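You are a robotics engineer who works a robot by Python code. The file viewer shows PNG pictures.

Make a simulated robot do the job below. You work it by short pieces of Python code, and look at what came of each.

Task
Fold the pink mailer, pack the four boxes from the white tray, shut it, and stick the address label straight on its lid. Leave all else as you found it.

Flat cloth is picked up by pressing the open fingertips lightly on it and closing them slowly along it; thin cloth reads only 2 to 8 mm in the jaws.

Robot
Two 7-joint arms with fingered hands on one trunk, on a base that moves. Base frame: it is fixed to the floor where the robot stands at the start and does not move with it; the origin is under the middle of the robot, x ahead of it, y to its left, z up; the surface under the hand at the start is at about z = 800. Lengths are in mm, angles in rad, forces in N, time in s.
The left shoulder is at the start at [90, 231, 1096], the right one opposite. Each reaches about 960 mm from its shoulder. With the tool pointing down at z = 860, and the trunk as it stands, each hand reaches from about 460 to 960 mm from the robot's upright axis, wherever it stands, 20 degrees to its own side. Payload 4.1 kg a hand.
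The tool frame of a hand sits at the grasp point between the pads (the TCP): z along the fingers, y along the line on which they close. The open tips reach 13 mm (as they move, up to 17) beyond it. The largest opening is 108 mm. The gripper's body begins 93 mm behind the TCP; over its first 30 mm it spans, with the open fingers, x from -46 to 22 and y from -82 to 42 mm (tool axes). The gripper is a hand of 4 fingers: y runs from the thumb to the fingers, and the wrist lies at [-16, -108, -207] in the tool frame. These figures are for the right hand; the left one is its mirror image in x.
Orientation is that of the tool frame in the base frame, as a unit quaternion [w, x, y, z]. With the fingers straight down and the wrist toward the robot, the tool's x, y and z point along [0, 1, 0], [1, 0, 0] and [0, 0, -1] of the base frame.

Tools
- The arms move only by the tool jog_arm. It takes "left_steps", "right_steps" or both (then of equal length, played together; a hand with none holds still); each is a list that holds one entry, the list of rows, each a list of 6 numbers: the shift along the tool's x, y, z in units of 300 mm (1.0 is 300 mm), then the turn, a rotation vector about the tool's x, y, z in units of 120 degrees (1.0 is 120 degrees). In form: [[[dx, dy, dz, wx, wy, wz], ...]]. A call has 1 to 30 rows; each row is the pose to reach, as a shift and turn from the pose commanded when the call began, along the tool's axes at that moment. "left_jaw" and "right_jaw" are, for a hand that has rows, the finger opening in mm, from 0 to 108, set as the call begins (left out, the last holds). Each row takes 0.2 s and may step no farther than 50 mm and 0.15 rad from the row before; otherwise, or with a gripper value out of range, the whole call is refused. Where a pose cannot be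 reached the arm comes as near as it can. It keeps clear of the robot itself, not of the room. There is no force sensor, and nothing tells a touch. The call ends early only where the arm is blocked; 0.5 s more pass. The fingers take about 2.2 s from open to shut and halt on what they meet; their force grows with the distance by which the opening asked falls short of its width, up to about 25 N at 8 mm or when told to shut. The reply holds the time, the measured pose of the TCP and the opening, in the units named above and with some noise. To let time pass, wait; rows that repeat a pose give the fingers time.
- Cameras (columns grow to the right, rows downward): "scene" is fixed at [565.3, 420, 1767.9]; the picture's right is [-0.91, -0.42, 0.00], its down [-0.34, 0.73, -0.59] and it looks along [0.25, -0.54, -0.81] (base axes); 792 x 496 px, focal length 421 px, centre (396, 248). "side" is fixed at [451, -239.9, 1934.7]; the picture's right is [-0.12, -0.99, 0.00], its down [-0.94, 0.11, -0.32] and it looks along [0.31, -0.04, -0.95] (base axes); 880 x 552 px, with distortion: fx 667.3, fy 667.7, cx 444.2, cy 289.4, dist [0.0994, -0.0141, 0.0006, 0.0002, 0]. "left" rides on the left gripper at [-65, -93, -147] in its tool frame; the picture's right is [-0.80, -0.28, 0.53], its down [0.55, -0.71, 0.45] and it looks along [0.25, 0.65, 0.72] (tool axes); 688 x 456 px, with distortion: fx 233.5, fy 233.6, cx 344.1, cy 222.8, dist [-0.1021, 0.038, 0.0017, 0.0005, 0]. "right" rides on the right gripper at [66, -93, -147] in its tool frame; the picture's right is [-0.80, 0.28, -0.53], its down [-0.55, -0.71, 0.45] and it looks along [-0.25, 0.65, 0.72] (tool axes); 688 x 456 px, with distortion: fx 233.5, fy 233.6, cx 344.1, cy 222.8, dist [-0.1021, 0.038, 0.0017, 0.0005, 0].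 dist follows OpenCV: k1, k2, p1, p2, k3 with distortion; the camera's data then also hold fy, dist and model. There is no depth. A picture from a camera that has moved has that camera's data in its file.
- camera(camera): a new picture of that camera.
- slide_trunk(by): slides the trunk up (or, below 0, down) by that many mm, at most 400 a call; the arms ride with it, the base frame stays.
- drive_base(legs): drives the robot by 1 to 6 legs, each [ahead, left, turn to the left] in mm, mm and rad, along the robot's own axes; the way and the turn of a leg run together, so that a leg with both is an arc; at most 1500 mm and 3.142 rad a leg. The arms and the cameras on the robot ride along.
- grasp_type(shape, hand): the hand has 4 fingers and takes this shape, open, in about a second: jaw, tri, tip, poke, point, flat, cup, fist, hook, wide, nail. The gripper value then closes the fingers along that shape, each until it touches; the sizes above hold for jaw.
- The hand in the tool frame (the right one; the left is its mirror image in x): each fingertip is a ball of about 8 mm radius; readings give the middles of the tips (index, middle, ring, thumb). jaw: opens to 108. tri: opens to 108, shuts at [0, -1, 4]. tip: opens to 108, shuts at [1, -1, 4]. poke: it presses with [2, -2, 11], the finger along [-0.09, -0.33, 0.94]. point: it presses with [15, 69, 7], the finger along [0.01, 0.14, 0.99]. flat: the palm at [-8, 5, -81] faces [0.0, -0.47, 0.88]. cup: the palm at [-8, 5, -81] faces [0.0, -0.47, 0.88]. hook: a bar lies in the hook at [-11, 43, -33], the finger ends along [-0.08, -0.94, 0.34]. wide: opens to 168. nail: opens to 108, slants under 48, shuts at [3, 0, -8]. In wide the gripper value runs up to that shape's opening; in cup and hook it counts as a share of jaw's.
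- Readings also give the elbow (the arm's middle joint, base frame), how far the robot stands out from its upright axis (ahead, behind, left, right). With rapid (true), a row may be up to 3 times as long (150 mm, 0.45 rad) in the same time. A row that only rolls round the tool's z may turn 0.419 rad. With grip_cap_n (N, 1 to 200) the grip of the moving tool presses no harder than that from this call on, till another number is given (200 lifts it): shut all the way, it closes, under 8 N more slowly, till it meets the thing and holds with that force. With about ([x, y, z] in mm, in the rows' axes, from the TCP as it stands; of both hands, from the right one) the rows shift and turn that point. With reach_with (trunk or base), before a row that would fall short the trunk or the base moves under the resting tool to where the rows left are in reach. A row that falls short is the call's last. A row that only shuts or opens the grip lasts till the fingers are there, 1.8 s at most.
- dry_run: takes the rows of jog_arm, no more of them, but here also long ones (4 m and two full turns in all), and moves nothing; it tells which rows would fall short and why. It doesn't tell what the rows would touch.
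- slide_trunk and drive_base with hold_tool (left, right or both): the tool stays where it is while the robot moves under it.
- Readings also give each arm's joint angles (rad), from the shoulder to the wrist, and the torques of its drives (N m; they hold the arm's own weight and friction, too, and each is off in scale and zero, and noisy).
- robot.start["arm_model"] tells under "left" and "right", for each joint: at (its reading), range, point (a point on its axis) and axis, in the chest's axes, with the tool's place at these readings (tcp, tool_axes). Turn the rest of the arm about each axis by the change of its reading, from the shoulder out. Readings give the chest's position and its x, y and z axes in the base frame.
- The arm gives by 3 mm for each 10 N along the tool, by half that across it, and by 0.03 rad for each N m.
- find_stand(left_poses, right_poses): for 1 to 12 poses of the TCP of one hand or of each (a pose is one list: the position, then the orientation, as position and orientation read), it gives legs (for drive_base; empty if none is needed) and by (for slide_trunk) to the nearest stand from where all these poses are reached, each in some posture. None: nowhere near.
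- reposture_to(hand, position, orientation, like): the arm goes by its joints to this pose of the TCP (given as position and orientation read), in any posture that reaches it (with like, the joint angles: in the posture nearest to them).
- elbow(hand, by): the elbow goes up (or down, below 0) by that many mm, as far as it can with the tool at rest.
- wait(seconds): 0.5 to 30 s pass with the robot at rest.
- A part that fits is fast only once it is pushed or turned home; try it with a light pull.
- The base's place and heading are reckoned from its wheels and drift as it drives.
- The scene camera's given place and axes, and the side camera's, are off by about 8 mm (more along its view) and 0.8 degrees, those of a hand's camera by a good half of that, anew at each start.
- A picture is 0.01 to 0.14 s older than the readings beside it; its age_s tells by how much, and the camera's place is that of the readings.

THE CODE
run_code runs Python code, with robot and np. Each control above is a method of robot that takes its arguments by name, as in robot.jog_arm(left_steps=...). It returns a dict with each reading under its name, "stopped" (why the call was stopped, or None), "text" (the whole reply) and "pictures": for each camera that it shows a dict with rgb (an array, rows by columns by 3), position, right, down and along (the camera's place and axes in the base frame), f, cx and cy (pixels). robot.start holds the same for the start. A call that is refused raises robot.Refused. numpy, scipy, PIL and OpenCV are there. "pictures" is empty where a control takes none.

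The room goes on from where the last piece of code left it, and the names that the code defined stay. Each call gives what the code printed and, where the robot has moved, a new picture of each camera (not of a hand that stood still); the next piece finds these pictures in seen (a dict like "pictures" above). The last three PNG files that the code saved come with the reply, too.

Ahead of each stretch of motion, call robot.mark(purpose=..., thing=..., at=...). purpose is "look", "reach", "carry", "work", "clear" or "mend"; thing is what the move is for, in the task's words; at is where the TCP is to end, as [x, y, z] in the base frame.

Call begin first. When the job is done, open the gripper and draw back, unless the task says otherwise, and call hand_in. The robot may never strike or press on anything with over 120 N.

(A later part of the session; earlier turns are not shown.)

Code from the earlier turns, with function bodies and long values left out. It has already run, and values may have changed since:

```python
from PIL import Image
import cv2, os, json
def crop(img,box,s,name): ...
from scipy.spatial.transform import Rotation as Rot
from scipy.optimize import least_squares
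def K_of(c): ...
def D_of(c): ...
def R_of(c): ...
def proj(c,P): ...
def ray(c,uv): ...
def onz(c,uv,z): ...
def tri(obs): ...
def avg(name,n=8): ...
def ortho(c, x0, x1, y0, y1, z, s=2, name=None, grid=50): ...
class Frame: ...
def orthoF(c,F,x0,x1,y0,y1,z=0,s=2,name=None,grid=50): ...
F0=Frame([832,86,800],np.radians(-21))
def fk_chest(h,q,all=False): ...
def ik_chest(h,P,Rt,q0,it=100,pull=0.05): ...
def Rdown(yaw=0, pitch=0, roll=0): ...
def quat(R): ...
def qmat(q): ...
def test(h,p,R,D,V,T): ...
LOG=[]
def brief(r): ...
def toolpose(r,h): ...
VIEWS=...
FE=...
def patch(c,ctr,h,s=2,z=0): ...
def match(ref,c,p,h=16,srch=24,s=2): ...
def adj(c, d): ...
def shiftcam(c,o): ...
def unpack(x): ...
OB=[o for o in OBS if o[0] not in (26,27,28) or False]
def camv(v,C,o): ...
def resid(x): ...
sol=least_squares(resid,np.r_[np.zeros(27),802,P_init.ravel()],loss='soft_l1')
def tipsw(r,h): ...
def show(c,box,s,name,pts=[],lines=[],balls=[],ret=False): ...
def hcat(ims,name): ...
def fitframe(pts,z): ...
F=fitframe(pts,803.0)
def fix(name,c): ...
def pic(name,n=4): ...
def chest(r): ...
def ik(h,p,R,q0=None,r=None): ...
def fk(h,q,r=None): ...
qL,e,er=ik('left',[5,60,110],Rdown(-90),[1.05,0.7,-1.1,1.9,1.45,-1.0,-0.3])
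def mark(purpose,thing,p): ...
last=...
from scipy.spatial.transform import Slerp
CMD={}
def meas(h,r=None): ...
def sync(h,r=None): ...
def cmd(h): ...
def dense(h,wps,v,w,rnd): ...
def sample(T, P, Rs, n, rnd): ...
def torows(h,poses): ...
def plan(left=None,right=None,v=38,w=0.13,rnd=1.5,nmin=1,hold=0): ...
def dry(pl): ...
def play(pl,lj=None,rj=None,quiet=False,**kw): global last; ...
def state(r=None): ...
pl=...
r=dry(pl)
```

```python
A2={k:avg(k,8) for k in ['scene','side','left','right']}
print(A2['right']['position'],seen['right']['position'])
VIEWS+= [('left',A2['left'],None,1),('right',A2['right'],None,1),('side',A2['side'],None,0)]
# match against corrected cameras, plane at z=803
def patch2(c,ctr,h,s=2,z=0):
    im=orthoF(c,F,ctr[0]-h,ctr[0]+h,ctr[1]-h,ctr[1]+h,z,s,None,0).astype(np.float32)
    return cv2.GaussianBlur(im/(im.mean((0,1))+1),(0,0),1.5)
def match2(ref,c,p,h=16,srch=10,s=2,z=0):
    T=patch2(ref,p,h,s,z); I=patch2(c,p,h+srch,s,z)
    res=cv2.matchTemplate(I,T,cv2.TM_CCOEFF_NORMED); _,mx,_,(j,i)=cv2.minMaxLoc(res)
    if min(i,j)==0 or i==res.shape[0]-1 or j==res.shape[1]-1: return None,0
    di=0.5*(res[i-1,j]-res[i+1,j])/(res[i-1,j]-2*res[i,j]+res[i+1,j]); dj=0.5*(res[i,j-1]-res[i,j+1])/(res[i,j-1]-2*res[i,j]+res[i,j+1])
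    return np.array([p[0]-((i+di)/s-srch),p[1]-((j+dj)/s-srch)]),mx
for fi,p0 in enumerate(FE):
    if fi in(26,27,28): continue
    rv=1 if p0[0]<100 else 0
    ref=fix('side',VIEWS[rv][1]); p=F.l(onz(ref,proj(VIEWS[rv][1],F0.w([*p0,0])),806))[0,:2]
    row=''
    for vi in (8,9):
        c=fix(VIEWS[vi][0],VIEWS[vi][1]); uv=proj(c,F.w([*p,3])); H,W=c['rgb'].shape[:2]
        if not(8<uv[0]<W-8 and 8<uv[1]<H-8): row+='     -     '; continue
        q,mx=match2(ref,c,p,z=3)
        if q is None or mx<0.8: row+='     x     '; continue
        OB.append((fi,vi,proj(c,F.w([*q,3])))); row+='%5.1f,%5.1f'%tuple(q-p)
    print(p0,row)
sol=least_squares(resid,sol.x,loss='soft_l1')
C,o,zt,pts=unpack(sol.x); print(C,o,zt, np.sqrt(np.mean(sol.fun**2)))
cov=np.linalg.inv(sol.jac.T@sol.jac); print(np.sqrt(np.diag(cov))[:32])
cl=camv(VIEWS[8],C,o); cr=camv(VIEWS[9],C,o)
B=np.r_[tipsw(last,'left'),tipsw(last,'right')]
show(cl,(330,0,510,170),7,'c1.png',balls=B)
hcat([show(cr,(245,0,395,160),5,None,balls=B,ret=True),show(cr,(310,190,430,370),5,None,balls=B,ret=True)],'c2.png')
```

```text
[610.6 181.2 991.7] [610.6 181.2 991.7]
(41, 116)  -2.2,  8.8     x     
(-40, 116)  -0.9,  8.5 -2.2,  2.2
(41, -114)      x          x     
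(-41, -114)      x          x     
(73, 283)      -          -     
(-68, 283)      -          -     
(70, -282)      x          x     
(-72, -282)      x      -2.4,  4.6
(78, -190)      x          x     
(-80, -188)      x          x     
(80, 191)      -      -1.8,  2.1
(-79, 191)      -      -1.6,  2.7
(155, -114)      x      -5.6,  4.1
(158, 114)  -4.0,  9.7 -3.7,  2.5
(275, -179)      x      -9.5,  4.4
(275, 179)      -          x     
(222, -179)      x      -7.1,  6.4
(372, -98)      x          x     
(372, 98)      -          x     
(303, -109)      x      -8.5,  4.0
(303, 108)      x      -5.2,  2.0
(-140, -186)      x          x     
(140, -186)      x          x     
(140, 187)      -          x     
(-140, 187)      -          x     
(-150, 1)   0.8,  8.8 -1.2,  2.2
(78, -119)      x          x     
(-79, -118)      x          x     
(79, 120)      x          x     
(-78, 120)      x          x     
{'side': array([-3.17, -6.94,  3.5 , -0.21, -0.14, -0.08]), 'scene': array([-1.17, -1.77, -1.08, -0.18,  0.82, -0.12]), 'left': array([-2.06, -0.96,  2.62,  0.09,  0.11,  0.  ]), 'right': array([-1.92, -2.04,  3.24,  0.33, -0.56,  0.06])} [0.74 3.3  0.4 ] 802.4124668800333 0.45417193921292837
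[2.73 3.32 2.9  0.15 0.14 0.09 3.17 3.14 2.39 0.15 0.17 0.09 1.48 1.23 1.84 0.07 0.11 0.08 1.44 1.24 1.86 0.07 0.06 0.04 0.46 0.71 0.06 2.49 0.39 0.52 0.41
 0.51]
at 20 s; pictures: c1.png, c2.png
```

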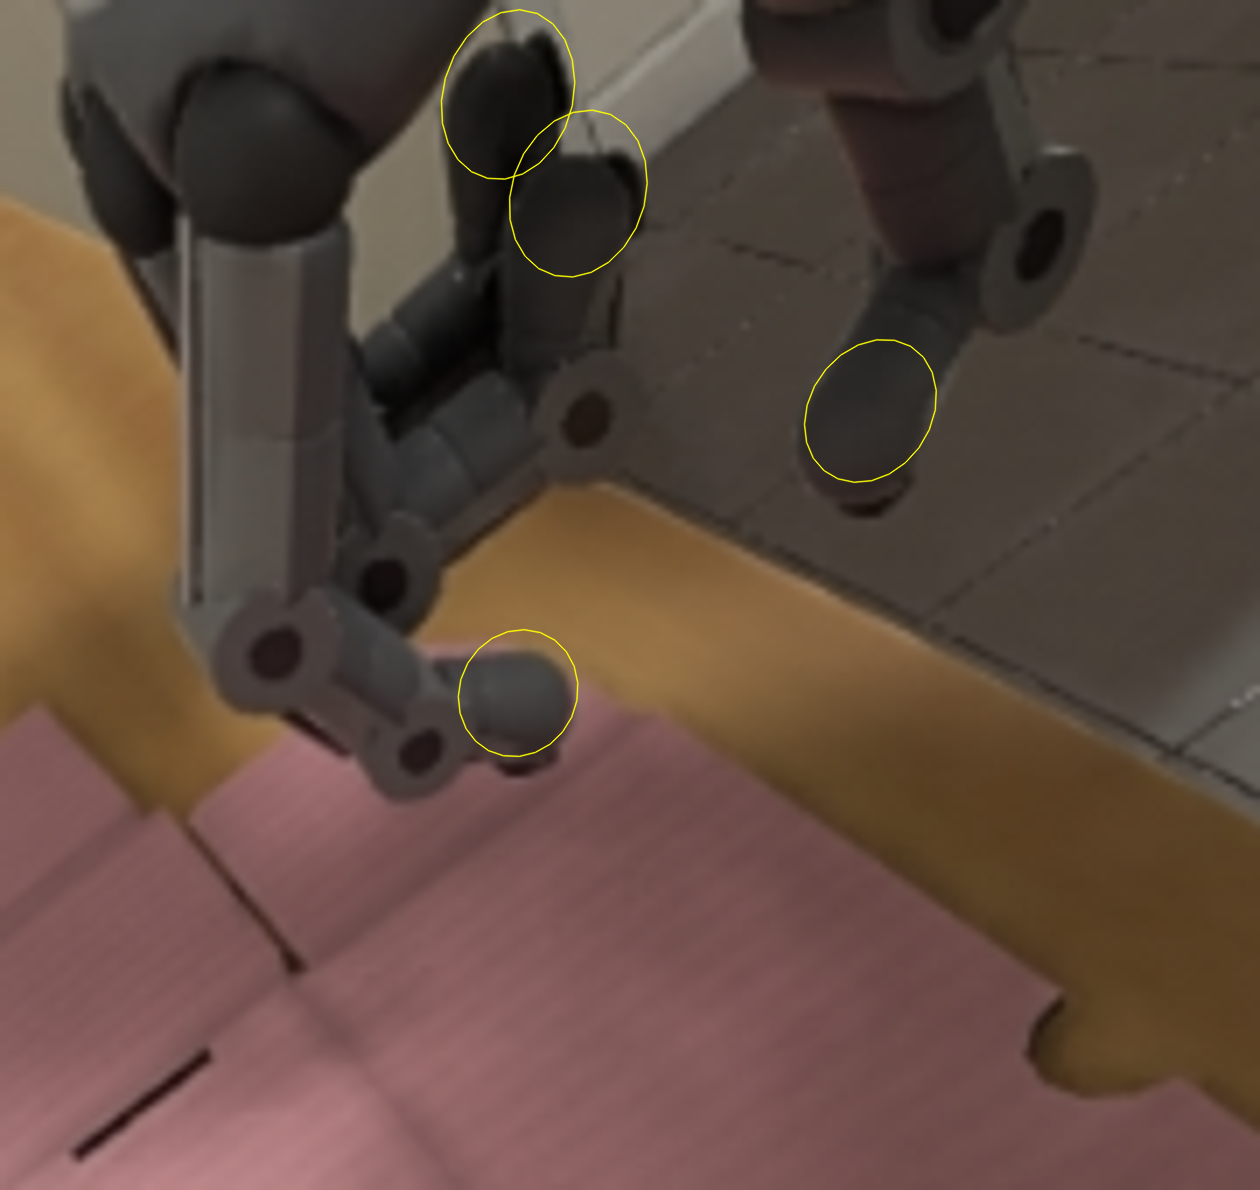

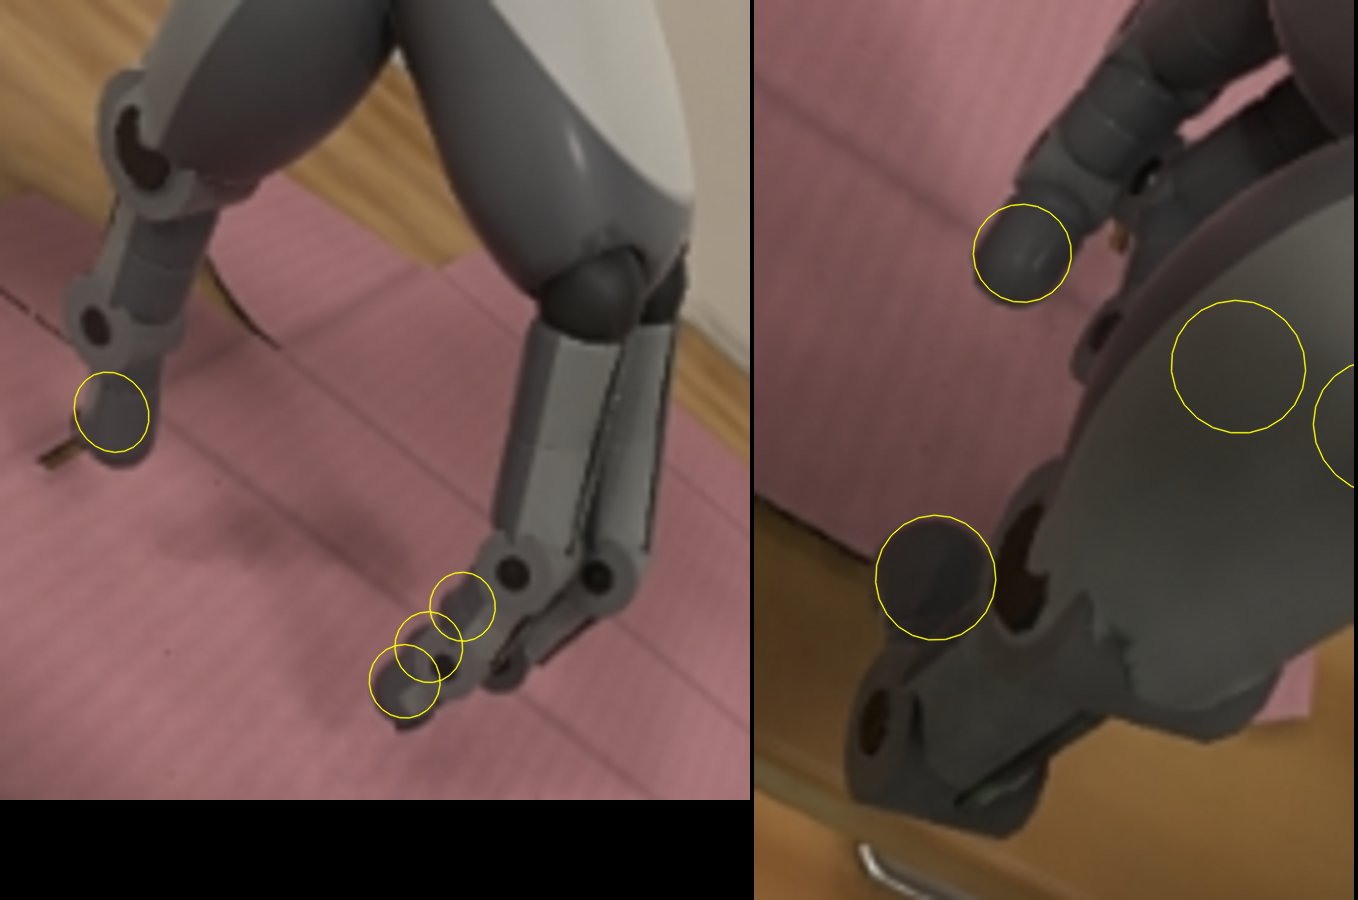

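```python
CAL={k:v.copy() for k,v in C.items()}; OFF=o.copy()
F=fitframe(pts,800.0); print(F.o,np.degrees(F.th))
for i in range(len(FE)):
    if i not in (26,27,28): print(FE[i],F.l([*pts[i],803])[:2],end='; ')
orthoF(fix('left',A2['left']),F,-200,180,-300,200,2.4,2.8,'o1.png',grid=20)
orthoF(fix('right',A2['right']),F,-200,180,-200,300,2.4,2.8,'o2.png',grid=20)
orthoF(fix('side',A2['side']),F,-200,400,-300,300,2.4,2.2,'o3.png',grid=20)
state()
```

```text
[836.27  98.7  800.  ] -20.830717576064647
(41, 116) [ 39.88 114.82]; (-40, 116) [-40.64 114.26]; (41, -114) [  41.3  -114.28]; (-41, -114) [ -40.54 -114.79]; (73, 283) [ 70.71 281.21]; (-68, 283) [-69.79 280.78]; (70, -282) [  71.11 -281.71]; (-72, -282) [ -70.19 -282.59]; (78, -190) [  78.72 -189.92]; (-80, -188) [ -78.81 -188.74]; (80, 191) [ 78.43 189.58]; (-79, 191) [-80.04 189.28]; (155, -114) [ 154.9  -113.95]; (158, 114) [156.2  113.68]; (275, -179) [ 274.05 -178.14]; (275, 179) [272.2  178.38]; (222, -179) [ 221.47 -178.23]; (372, -98) [370.15 -96.98]; (372, 98) [369.13  98.15]; (303, -109) [ 301.7  -108.18]; (303, 108) [300.31 107.82]; (-140, -186) [-138.57 -187.22]; (140, -186) [ 140.06 -185.73]; (140, 187) [137.89 185.76]; (-140, 187) [-140.98  185.02]; (-150, 1) [-149.22   -1.42]; (78, -119) [  78.3  -119.48]; (-79, -118) [ -78.31 -118.94]; (79, 120) [ 77.61 118.84]; (-78, 120) [-78.62 118.29]; left at [ 2.61 51.71 39.8 ] off [0.31 0.65 1.8 ] rot [0.   0.   0.03] w 72.4 
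   q [ 0.88  1.03 -0.92  2.    1.65 -1.07 -0.58] tq [19.35  9.6   9.2   3.93 -0.56  0.45  0.3 ] 
   tips [[-8.0, 43.0, 4.3], [9.4, 42.5, 4.2], [26.9, 43.1, 0.2], [5.4, -43.5, 2.8]]
right at [-146.68  -67.15   45.2 ] off [-1.84  1.62  2.2 ] rot [ 0.12 -0.22  0.28] w 40.0 
   q [ 1.24  0.41 -1.61  2.42  0.57 -1.95  2.17] tq [16.99  2.25  8.05  4.77 -1.45 -0.31  0.01] 
   tips [[0.7, 28.2, -8.3], [-10.7, -4.8, -51.5], [-26.9, -7.1, -59.8], [-1.1, -28.4, -9.4]]
at 20 s; pictures: o1.png, o2.png, o3.png
```

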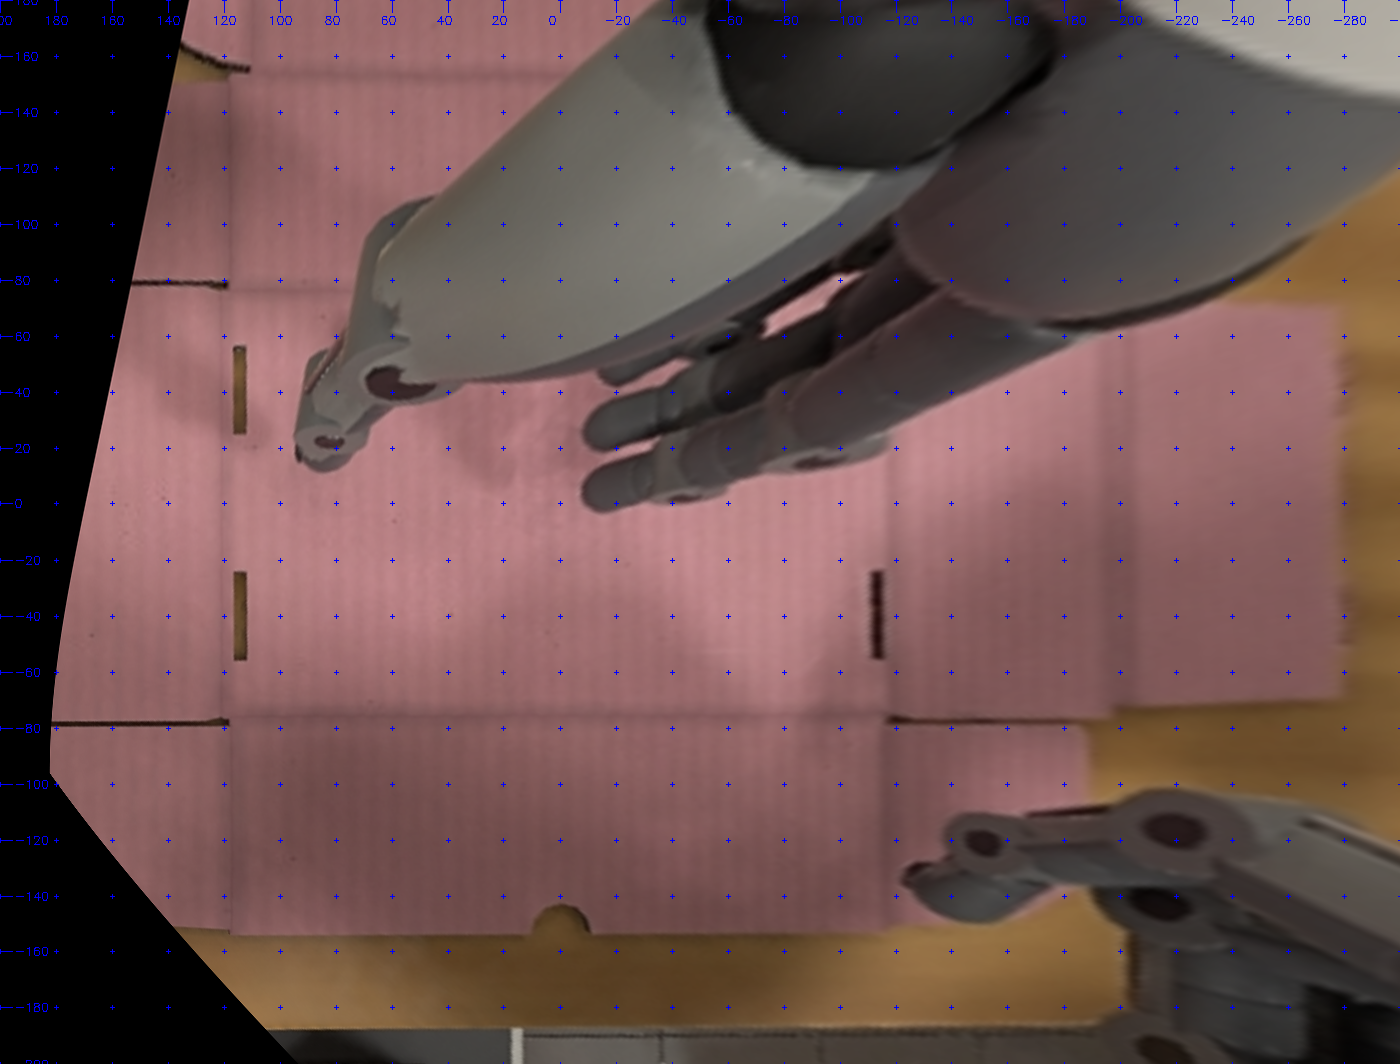

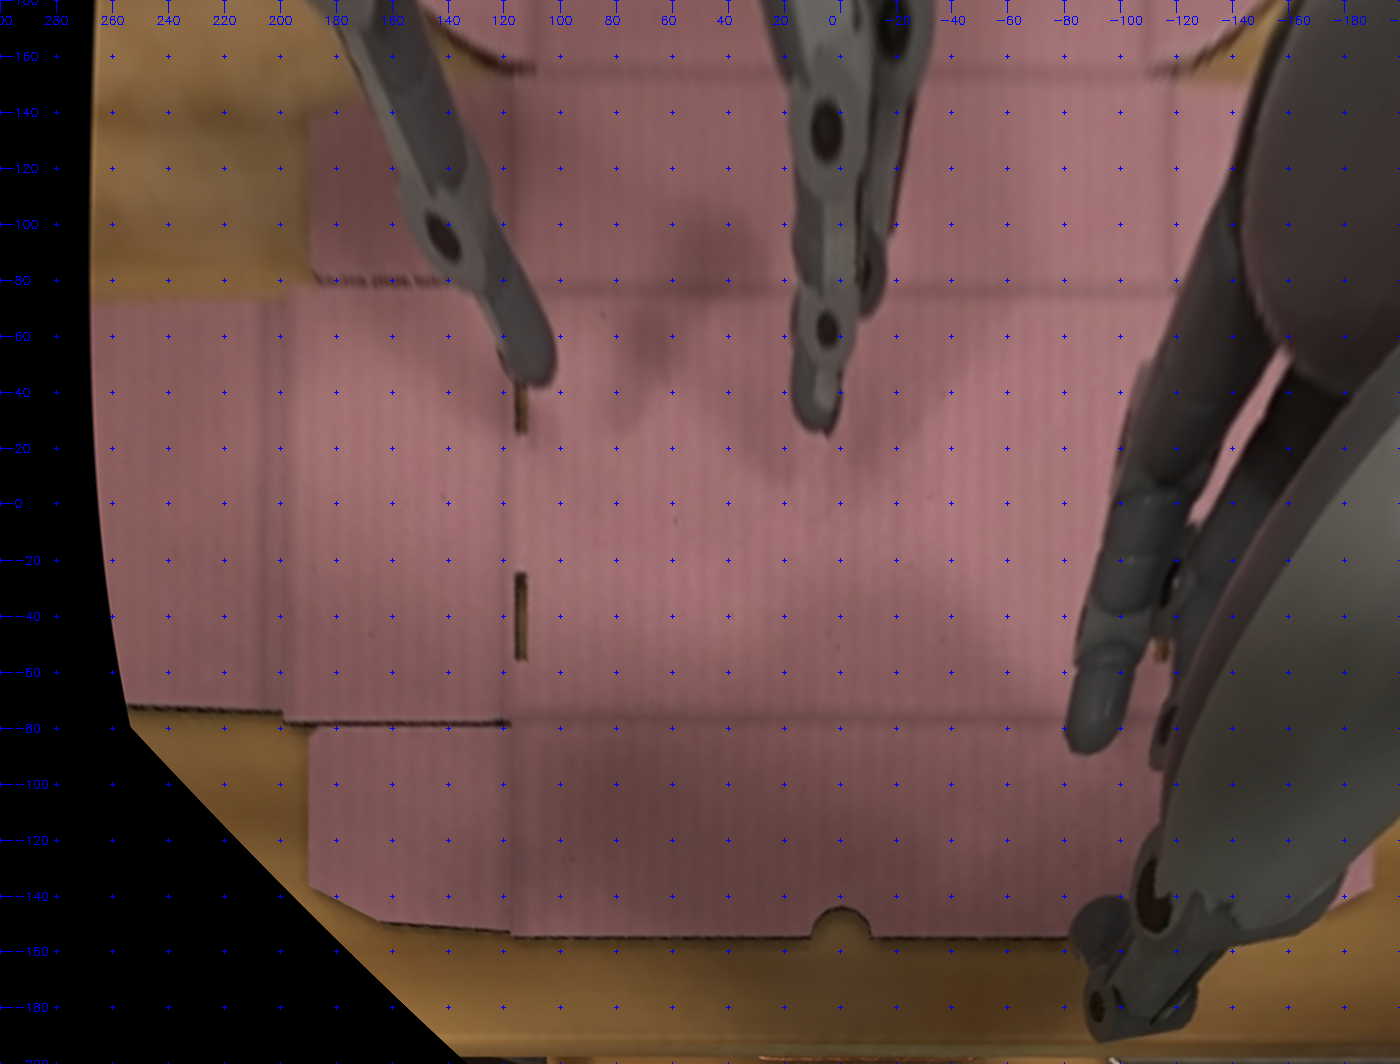

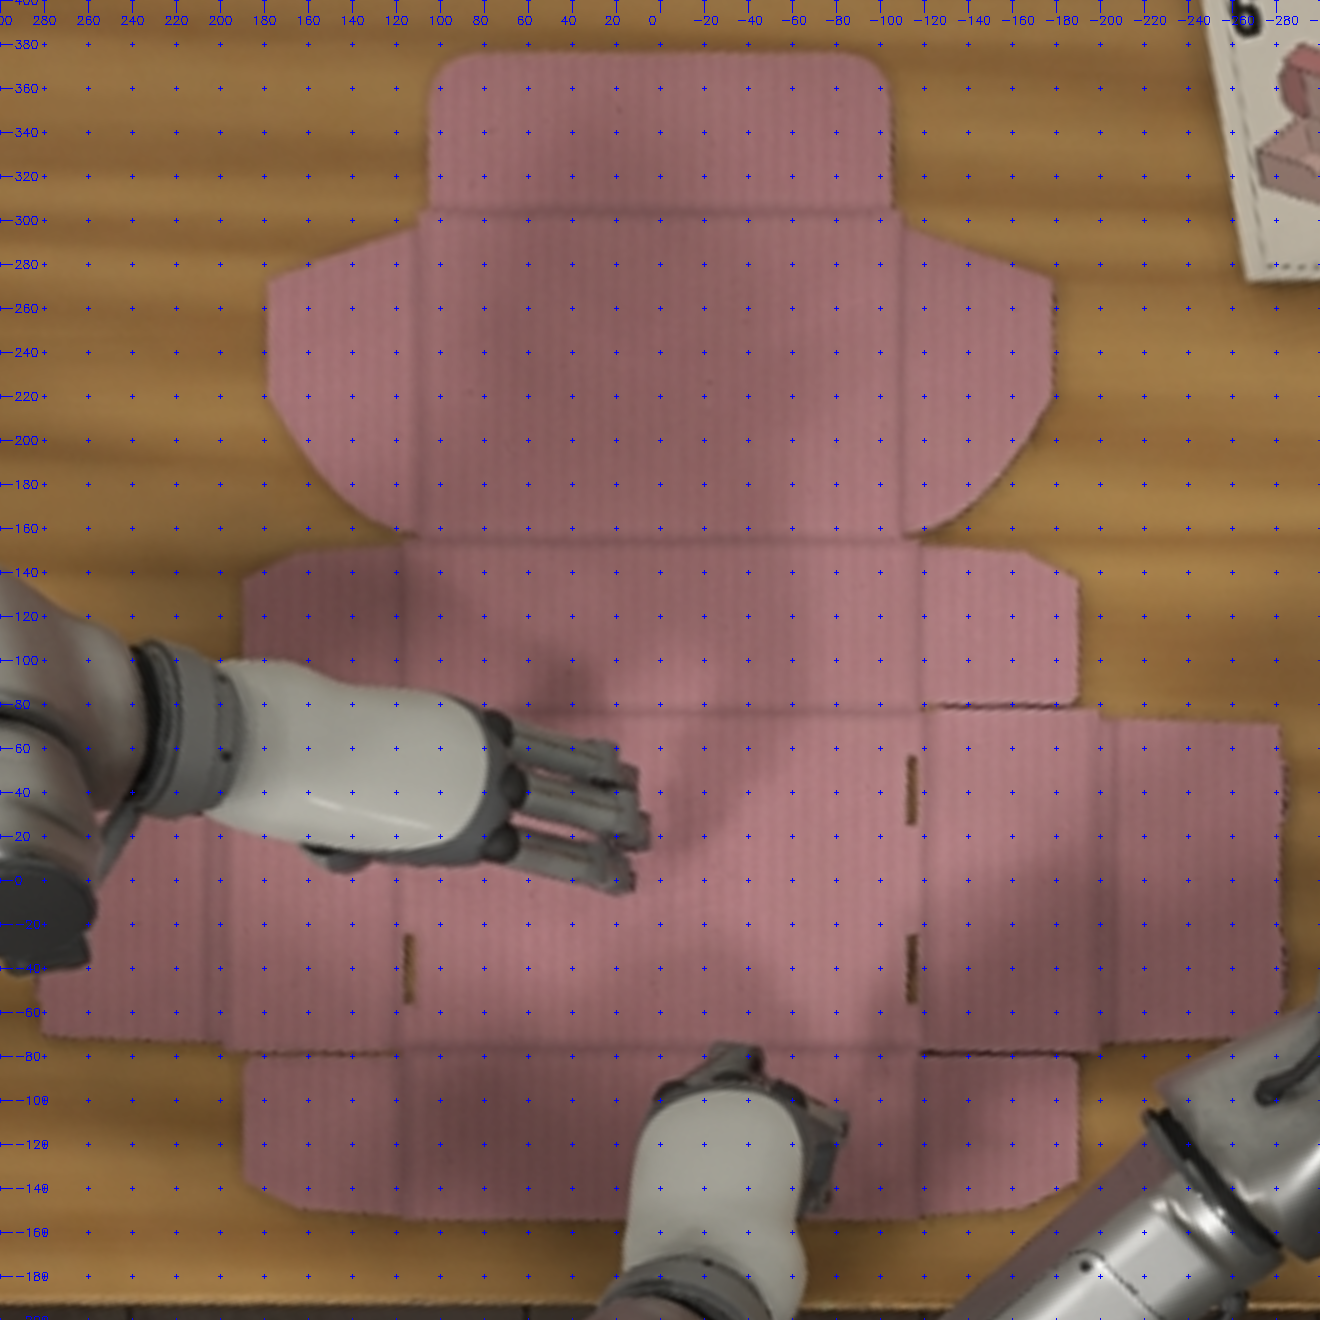

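```python
def plane_view(c,o,ex,ey,x0,x1,y0,y1,s,name=None,grid=5,lab=10):
    # points o + a*ex + b*ey (frame F); a to the right, b up
    a=x0+np.arange(int((x1-x0)*s))/s; b=y1-np.arange(int((y1-y0)*s))/s
    Aa,Bb=np.meshgrid(a,b); Pw=F.w(np.array(o,float)+Aa[...,None]*np.array(ex,float)+Bb[...,None]*np.array(ey,float))
    uv=proj(c,Pw).astype(np.float32); im=cv2.remap(c['rgb'],uv[...,0],uv[...,1],cv2.INTER_CUBIC)
    im=np.clip(255*(im/255.)**0.7,0,255).astype(np.uint8)
    for aa in range(int(np.ceil(x0/grid)*grid),int(x1),grid):
        for bb in range(int(np.ceil(y0/grid)*grid),int(y1),grid):
            cv2.circle(im,(int((aa-x0)*s),int((y1-bb)*s)),1,(0,0,255),-1)
        if aa%lab==0: cv2.putText(im,str(aa),(int((aa-x0)*s)-10,12),0,0.4,(0,0,255),1)
    for bb in range(int(np.ceil(y0/lab)*lab),int(y1),lab): cv2.putText(im,str(bb),(2,int((y1-bb)*s)+4),0,0.4,(0,0,255),1)
    if name: Image.fromarray(im).save(name)
    return im
sync('left');sync('right')
Rr=Rdown(0,5)
pl=plan(left=[([5,55,20],Rdown(-90),12),([5,55,11],None,4)],right=[([-139,-65,14],Rr,10),([-139,-65,8],Rr,4)],rnd=1)
r=dry(pl)
if 'short' not in r['text']:
    mark('reach','pink mailer, front wall',[-139,-65,8])
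    play(pl)
    c=pic('left',6); plane_view(c,[0,-65,0],[-1,0,0],[0,0,1],90,200,-15,60,11,'c1.png')
    print(F.l(tipsw(last,'right')),F.l(tipsw(last,'left')))
```

```text
rows 6 every row is in reach
left fingertips at the last pose, as now bent (base frame): [[837.0, 110.0, 804.0], [854.0, 104.0, 805.0], [870.0, 98.0, 809.0], [880.0, 185.0, 806.0]]
right fingertips at the last pose, as now bent (base frame): [[707.0, 78.0, 818.0], [670.0, 81.0, 858.0], [661.0, 66.0, 867.0], [655.0, 96.0, 814.0]]
left at [ 5.08 53.93 14.  ] off [ 0.08 -1.07  3.  ] rot [-0.32 -0.17  0.1 ] w 70.0 
   q [ 0.85  1.01 -0.93  1.96  1.63 -1.05 -0.62] tq [11.25  8.56  3.01  3.04 -0.29 -0.68  0.21] 
   tips [[-9.2, 41.9, 4.9], [9.9, 41.2, 4.0], [26.9, 43.1, 0.2], [5.4, -43.5, 2.8]]
right at [-140.89  -66.34    8.8 ] off [-1.89 -1.34  0.8 ] rot [-0.26  0.17 -0.15] w 40.0 
   q [ 1.25  0.37 -1.78  2.35  0.43 -1.9   2.25] tq [17.37  2.4   8.2   5.16 -1.42 -0.3  -0.05] 
   tips [[0.7, 28.2, -8.3], [-10.7, -4.8, -51.5], [-26.9, -7.1, -59.8], [-1.1, -28.4, -9.4]]
[[-113.49  -65.66   19.44]
 [-150.03  -76.78   59.76]
 [-153.07  -92.94   67.91]
 [-169.98  -67.33   15.78]] [[-4.03 11.99  9.3 ]
 [15.07 12.73 10.26]
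 [32.06 10.88 14.12]
 [10.42 97.43 10.98]]
at 21 s; pictures: scene, right, left, side, c1.png
```

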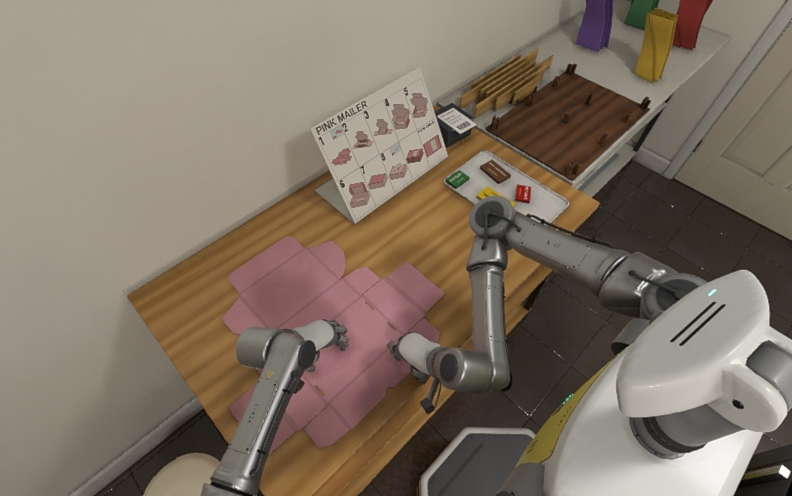

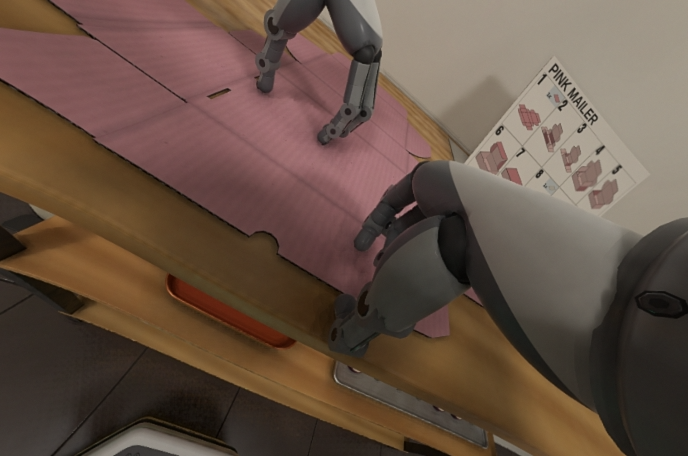

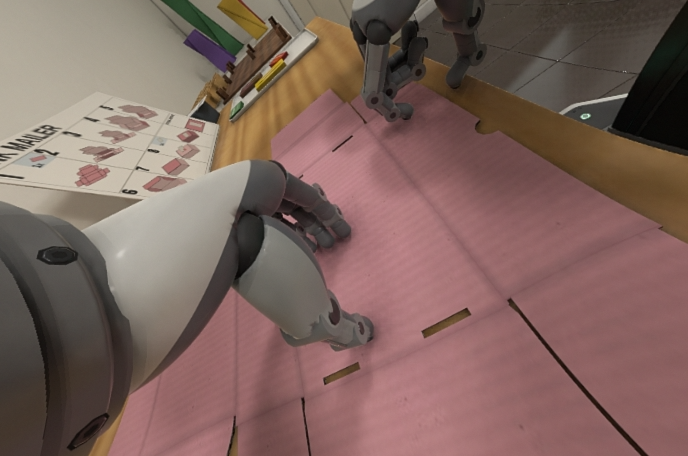

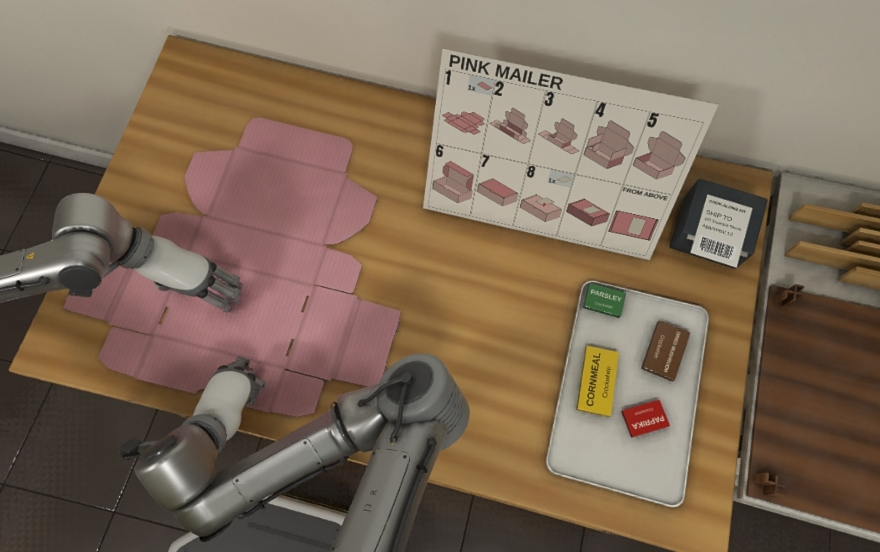

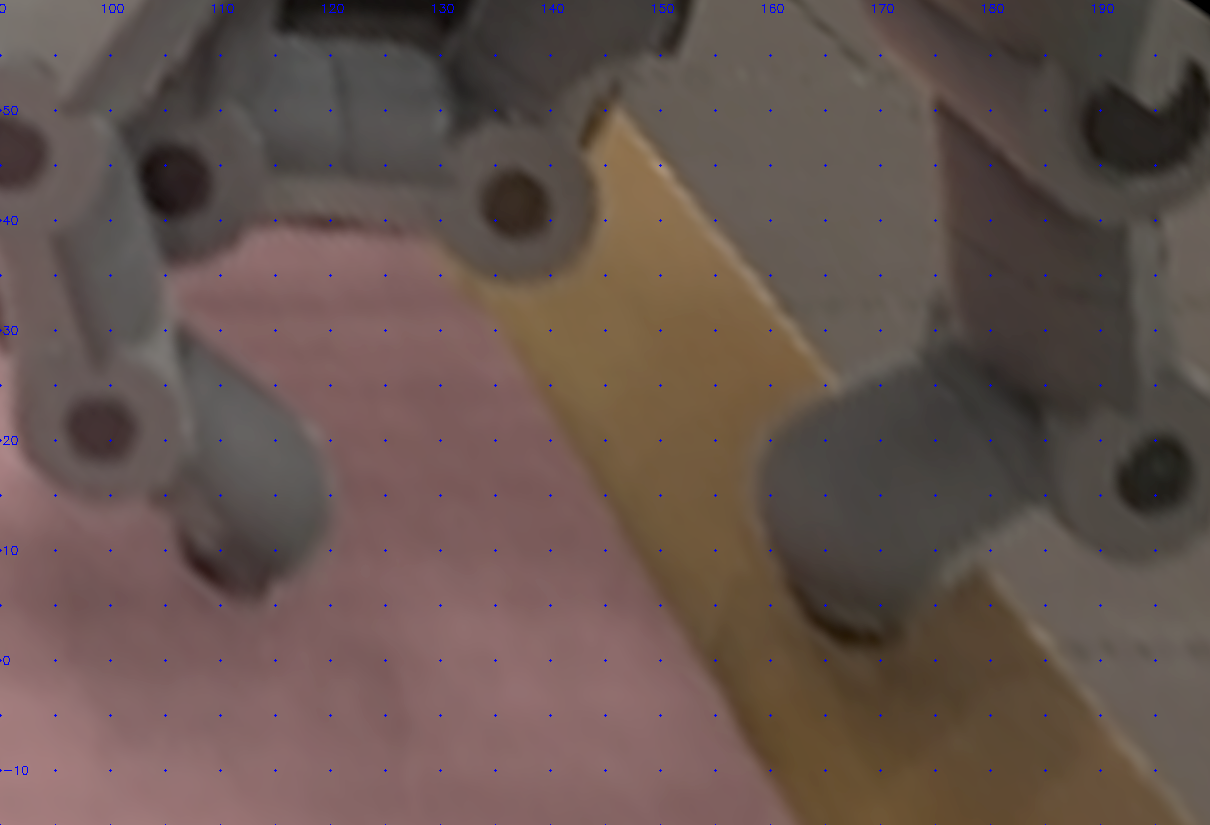

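```python
def force(h,r0,r1=None):
    r1=r1 or last; cp,cR=chest(r1); p,R,P,A=fk_chest(h,r1[h+'_joint angles'],True)
    J=np.cross(A,p-P)/1000; dt=np.array(r1[h+'_joint torques'])-np.array(r0[h+'_joint torques'])
    w=1/np.array([1,1,0.8,0.6,0.2,0.2,0.1])
    f=np.linalg.lstsq(J*w[:,None],dt*w,rcond=None)[0]
    return F.R.T@cR@f
r0=last
mark('work','pink mailer, front wall',[-126,-65,1])
pl=plan(right=[([-138,-65,1],Rr,4),([-134,-65,0.5],Rr,3)],rnd=0.5)
play(pl); print('f',force('right',r0))
c=pic('left',4); i1=plane_view(c,[0,-65,0],[-1,0,0],[0,0,1],95,200,-15,45,9)
Image.fromarray(i1).save('c1.png')
```

```text
left at [ 5.11 54.16 13.9 ] off [ 0.11 -0.84  2.9 ] rot [-0.43 -0.2   0.1 ] w 69.2 
   q [ 0.85  1.01 -0.93  1.96  1.63 -1.05 -0.62] tq [13.13  8.34  3.85  2.37 -0.46 -0.66  0.18] 
   tips [[-9.3, 42.6, 3.8], [9.7, 41.7, 4.0], [26.9, 43.1, 0.2], [5.4, -43.5, 2.8]]
right at [-137.79  -65.48    2.9 ] off [-3.79 -0.48  2.4 ] rot [-0.13  0.36 -0.14] w 40.8 
   q [ 1.25  0.38 -1.78  2.33  0.42 -1.88  2.24] tq [16.02  3.96  6.06  2.99 -0.73 -0.29 -0.08] 
   tips [[1.2, 27.2, -8.1], [-10.7, -4.8, -51.5], [-26.9, -7.1, -59.8], [-0.8, -29.1, -8.1]]
f [ 3.77 -0.07 -7.21]
at 23 s; pictures: scene, right, side, c1.png
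```

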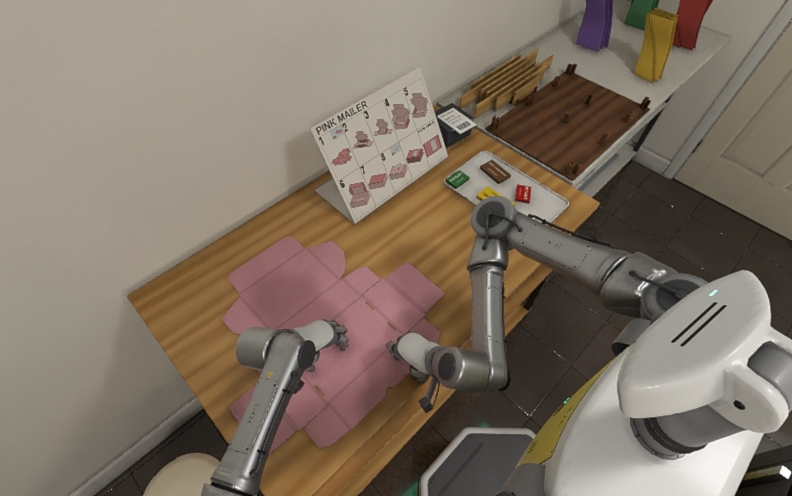

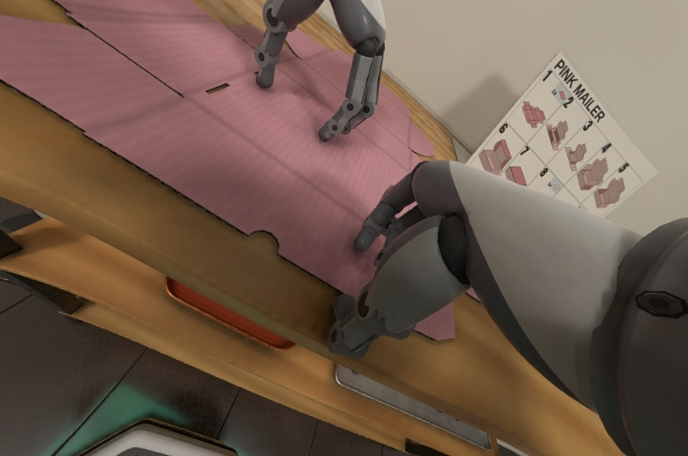

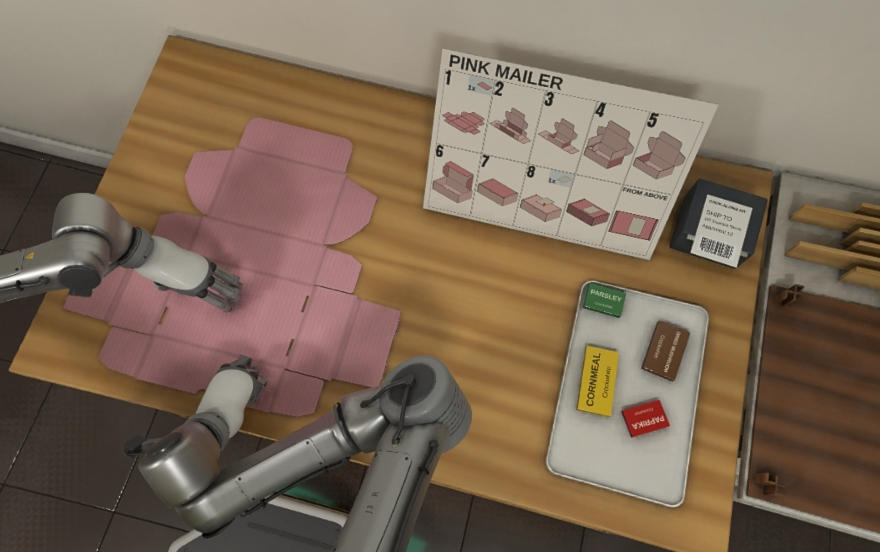

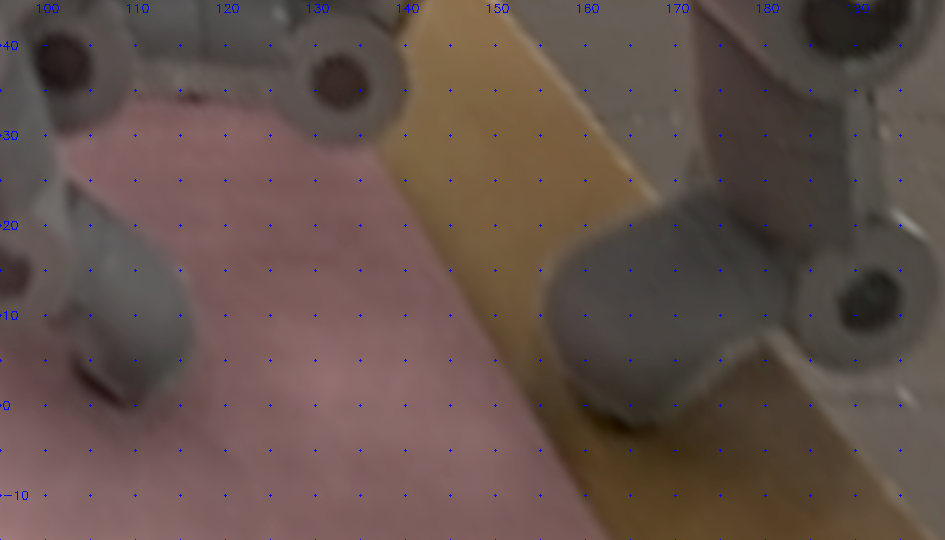

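```python
NAILT=np.array([-1,-24,2.])
def at(pt,R,off): return np.array(pt,float)-R@np.array(off,float)
p,R=cmd('right'); n0=p+R@NAILT; print(n0)
R8=Rdown(0,9)
pl=plan(right=[(at(n0+[5,0,0.5],R8,NAILT),R8,4),(at(n0+[15,0,0.5],R8,NAILT),R8,3)],rnd=0.5,w=0.05)
r=dry(pl)
if 'short' not in r['text']:
    play(pl); print('f',force('right',r0))
    c=pic('left',4); i1=plane_view(c,[0,-65,0],[-1,0,0],[0,0,1],85,200,-15,45,9)
    Image.fromarray(i1).save('c1.png')
    show(pic('right',4),(150,180,460,380),4,'c2.png',lines=[F.w([[-154,117,1.8],[-154,-117,1.8]])])
```

```text
[-157.73  -66.     -3.58]
rows 6 every row is in reach
right fingertips at the last pose, as now bent (base frame): [[724.0, 72.0, 814.0], [685.0, 75.0, 852.0], [675.0, 61.0, 860.0], [672.0, 90.0, 807.0]]
left at [ 5.33 54.13 13.9 ] off [ 0.33 -0.87  2.9 ] rot [-0.43 -0.2   0.21] w 69.7 
   q [ 0.85  1.01 -0.93  1.95  1.63 -1.05 -0.62] tq [13.3   8.75  4.07  3.38 -0.12 -0.66  0.18] 
   tips [[-8.5, 42.3, 5.0], [9.7, 41.7, 4.0], [26.9, 43.1, 0.2], [5.4, -43.5, 2.8]]
right at [-123.99  -66.33    6.  ] off [-4.64 -1.33  3.35] rot [-0.14  0.73  0.08] w 44.1 
   q [ 1.27  0.38 -1.81  2.32  0.37 -1.89  2.25] tq [17.78  5.03  7.14  1.14 -1.4  -0.86  0.  ] 
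   tips [[1.2, 27.2, -8.1], [-10.7, -4.8, -51.5], [-26.9, -7.1, -59.8], [-2.3, -33.0, -8.0]]
f [ 9.03  0.58 -6.33]
at 24 s; pictures: scene, right, side, c1.png, c2.png
```

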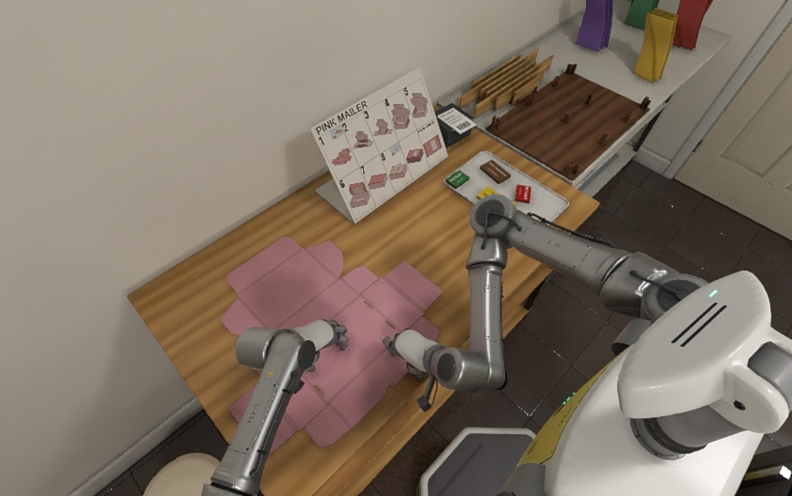

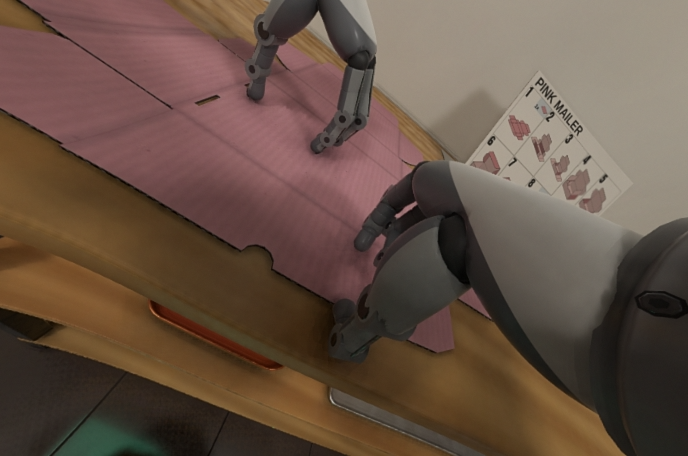

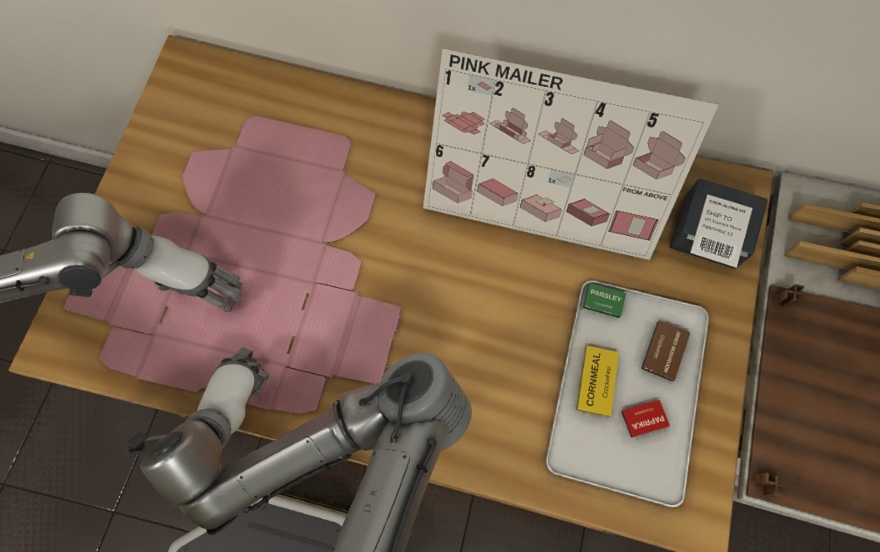

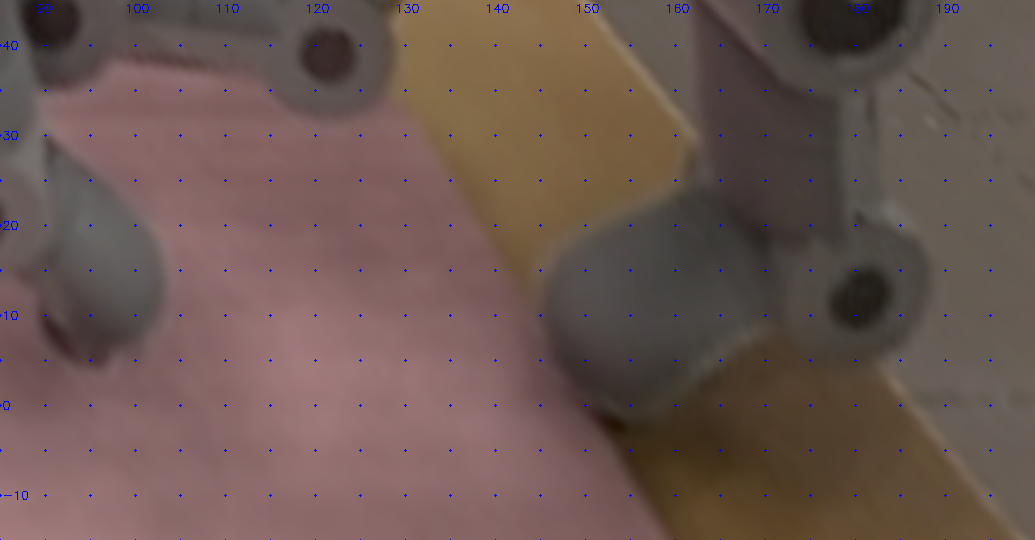

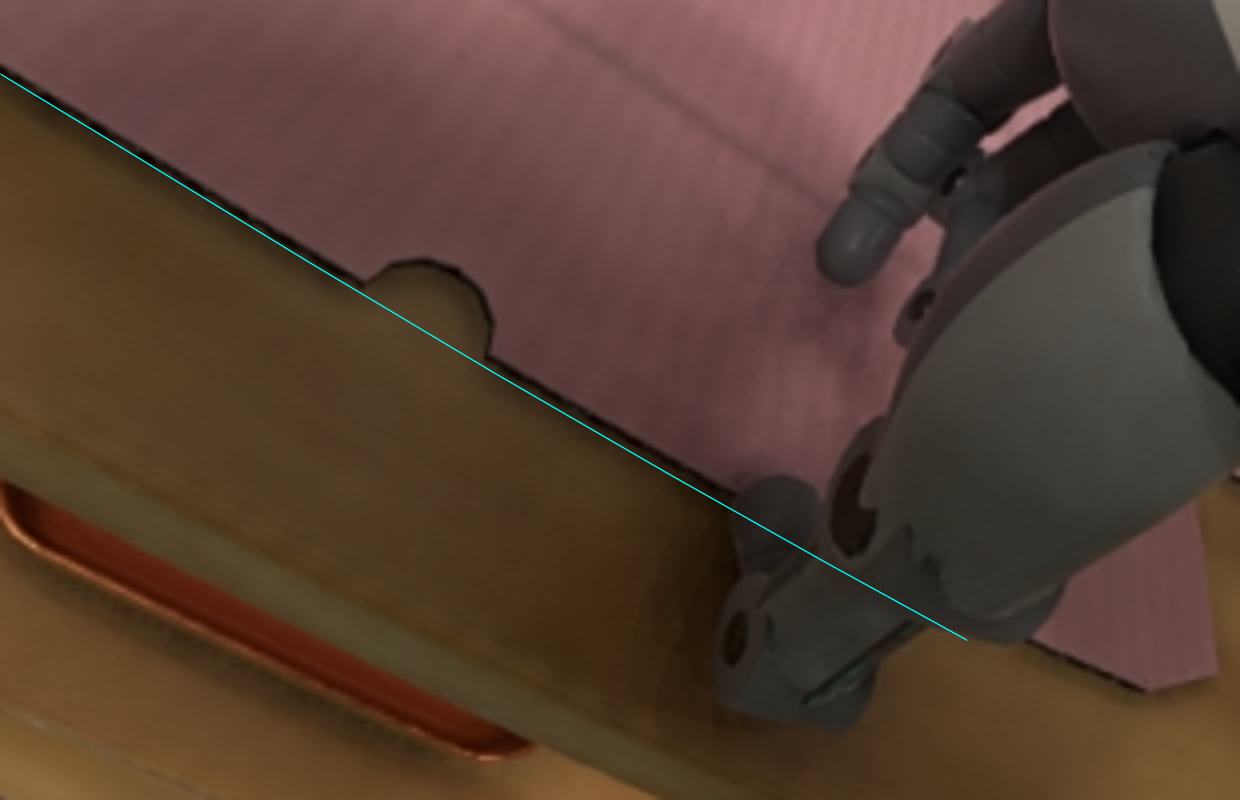

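```python
p,R=cmd('right')
mark('work','pink mailer, front wall',p+[1.5,0,18])
pl=plan(right=[(p+[-0.5,0,6],R,3),(p+[1.5,0,18],R,4)],rnd=0.5)
play(pl); print('f',force('right',r0))
c=pic('left',4); i1=plane_view(c,[0,-65,0],[-1,0,0],[0,0,1],85,200,-15,55,9)
Image.fromarray(i1).save('c1.png')
```

```text
left at [ 6.08 54.42 15.8 ] off [ 1.08 -0.58  4.8 ] rot [-0.54 -0.22  0.1 ] w 69.9 
   q [ 0.85  1.01 -0.93  1.96  1.63 -1.05 -0.62] tq [12.69  9.08  3.64  3.05 -0.31 -0.84  0.11] 
   tips [[-8.5, 42.3, 5.0], [9.7, 41.7, 4.0], [26.9, 43.1, 0.2], [5.4, -43.5, 2.8]]
right at [-119.89  -65.84   21.7 ] off [-2.05 -0.84  1.05] rot [-0.07  0.41 -0.01] w 39.6 
   q [ 1.28  0.39 -1.78  2.34  0.39 -1.91  2.24] tq [17.64  1.99  8.13  4.44 -1.5  -0.44  0.01] 
   tips [[1.2, 27.2, -8.1], [-10.7, -4.8, -51.5], [-26.9, -7.1, -59.8], [-1.1, -28.3, -8.9]]
f [ 1.61  0.43 -0.71]
at 26 s; pictures: scene, right, side, c1.png
```

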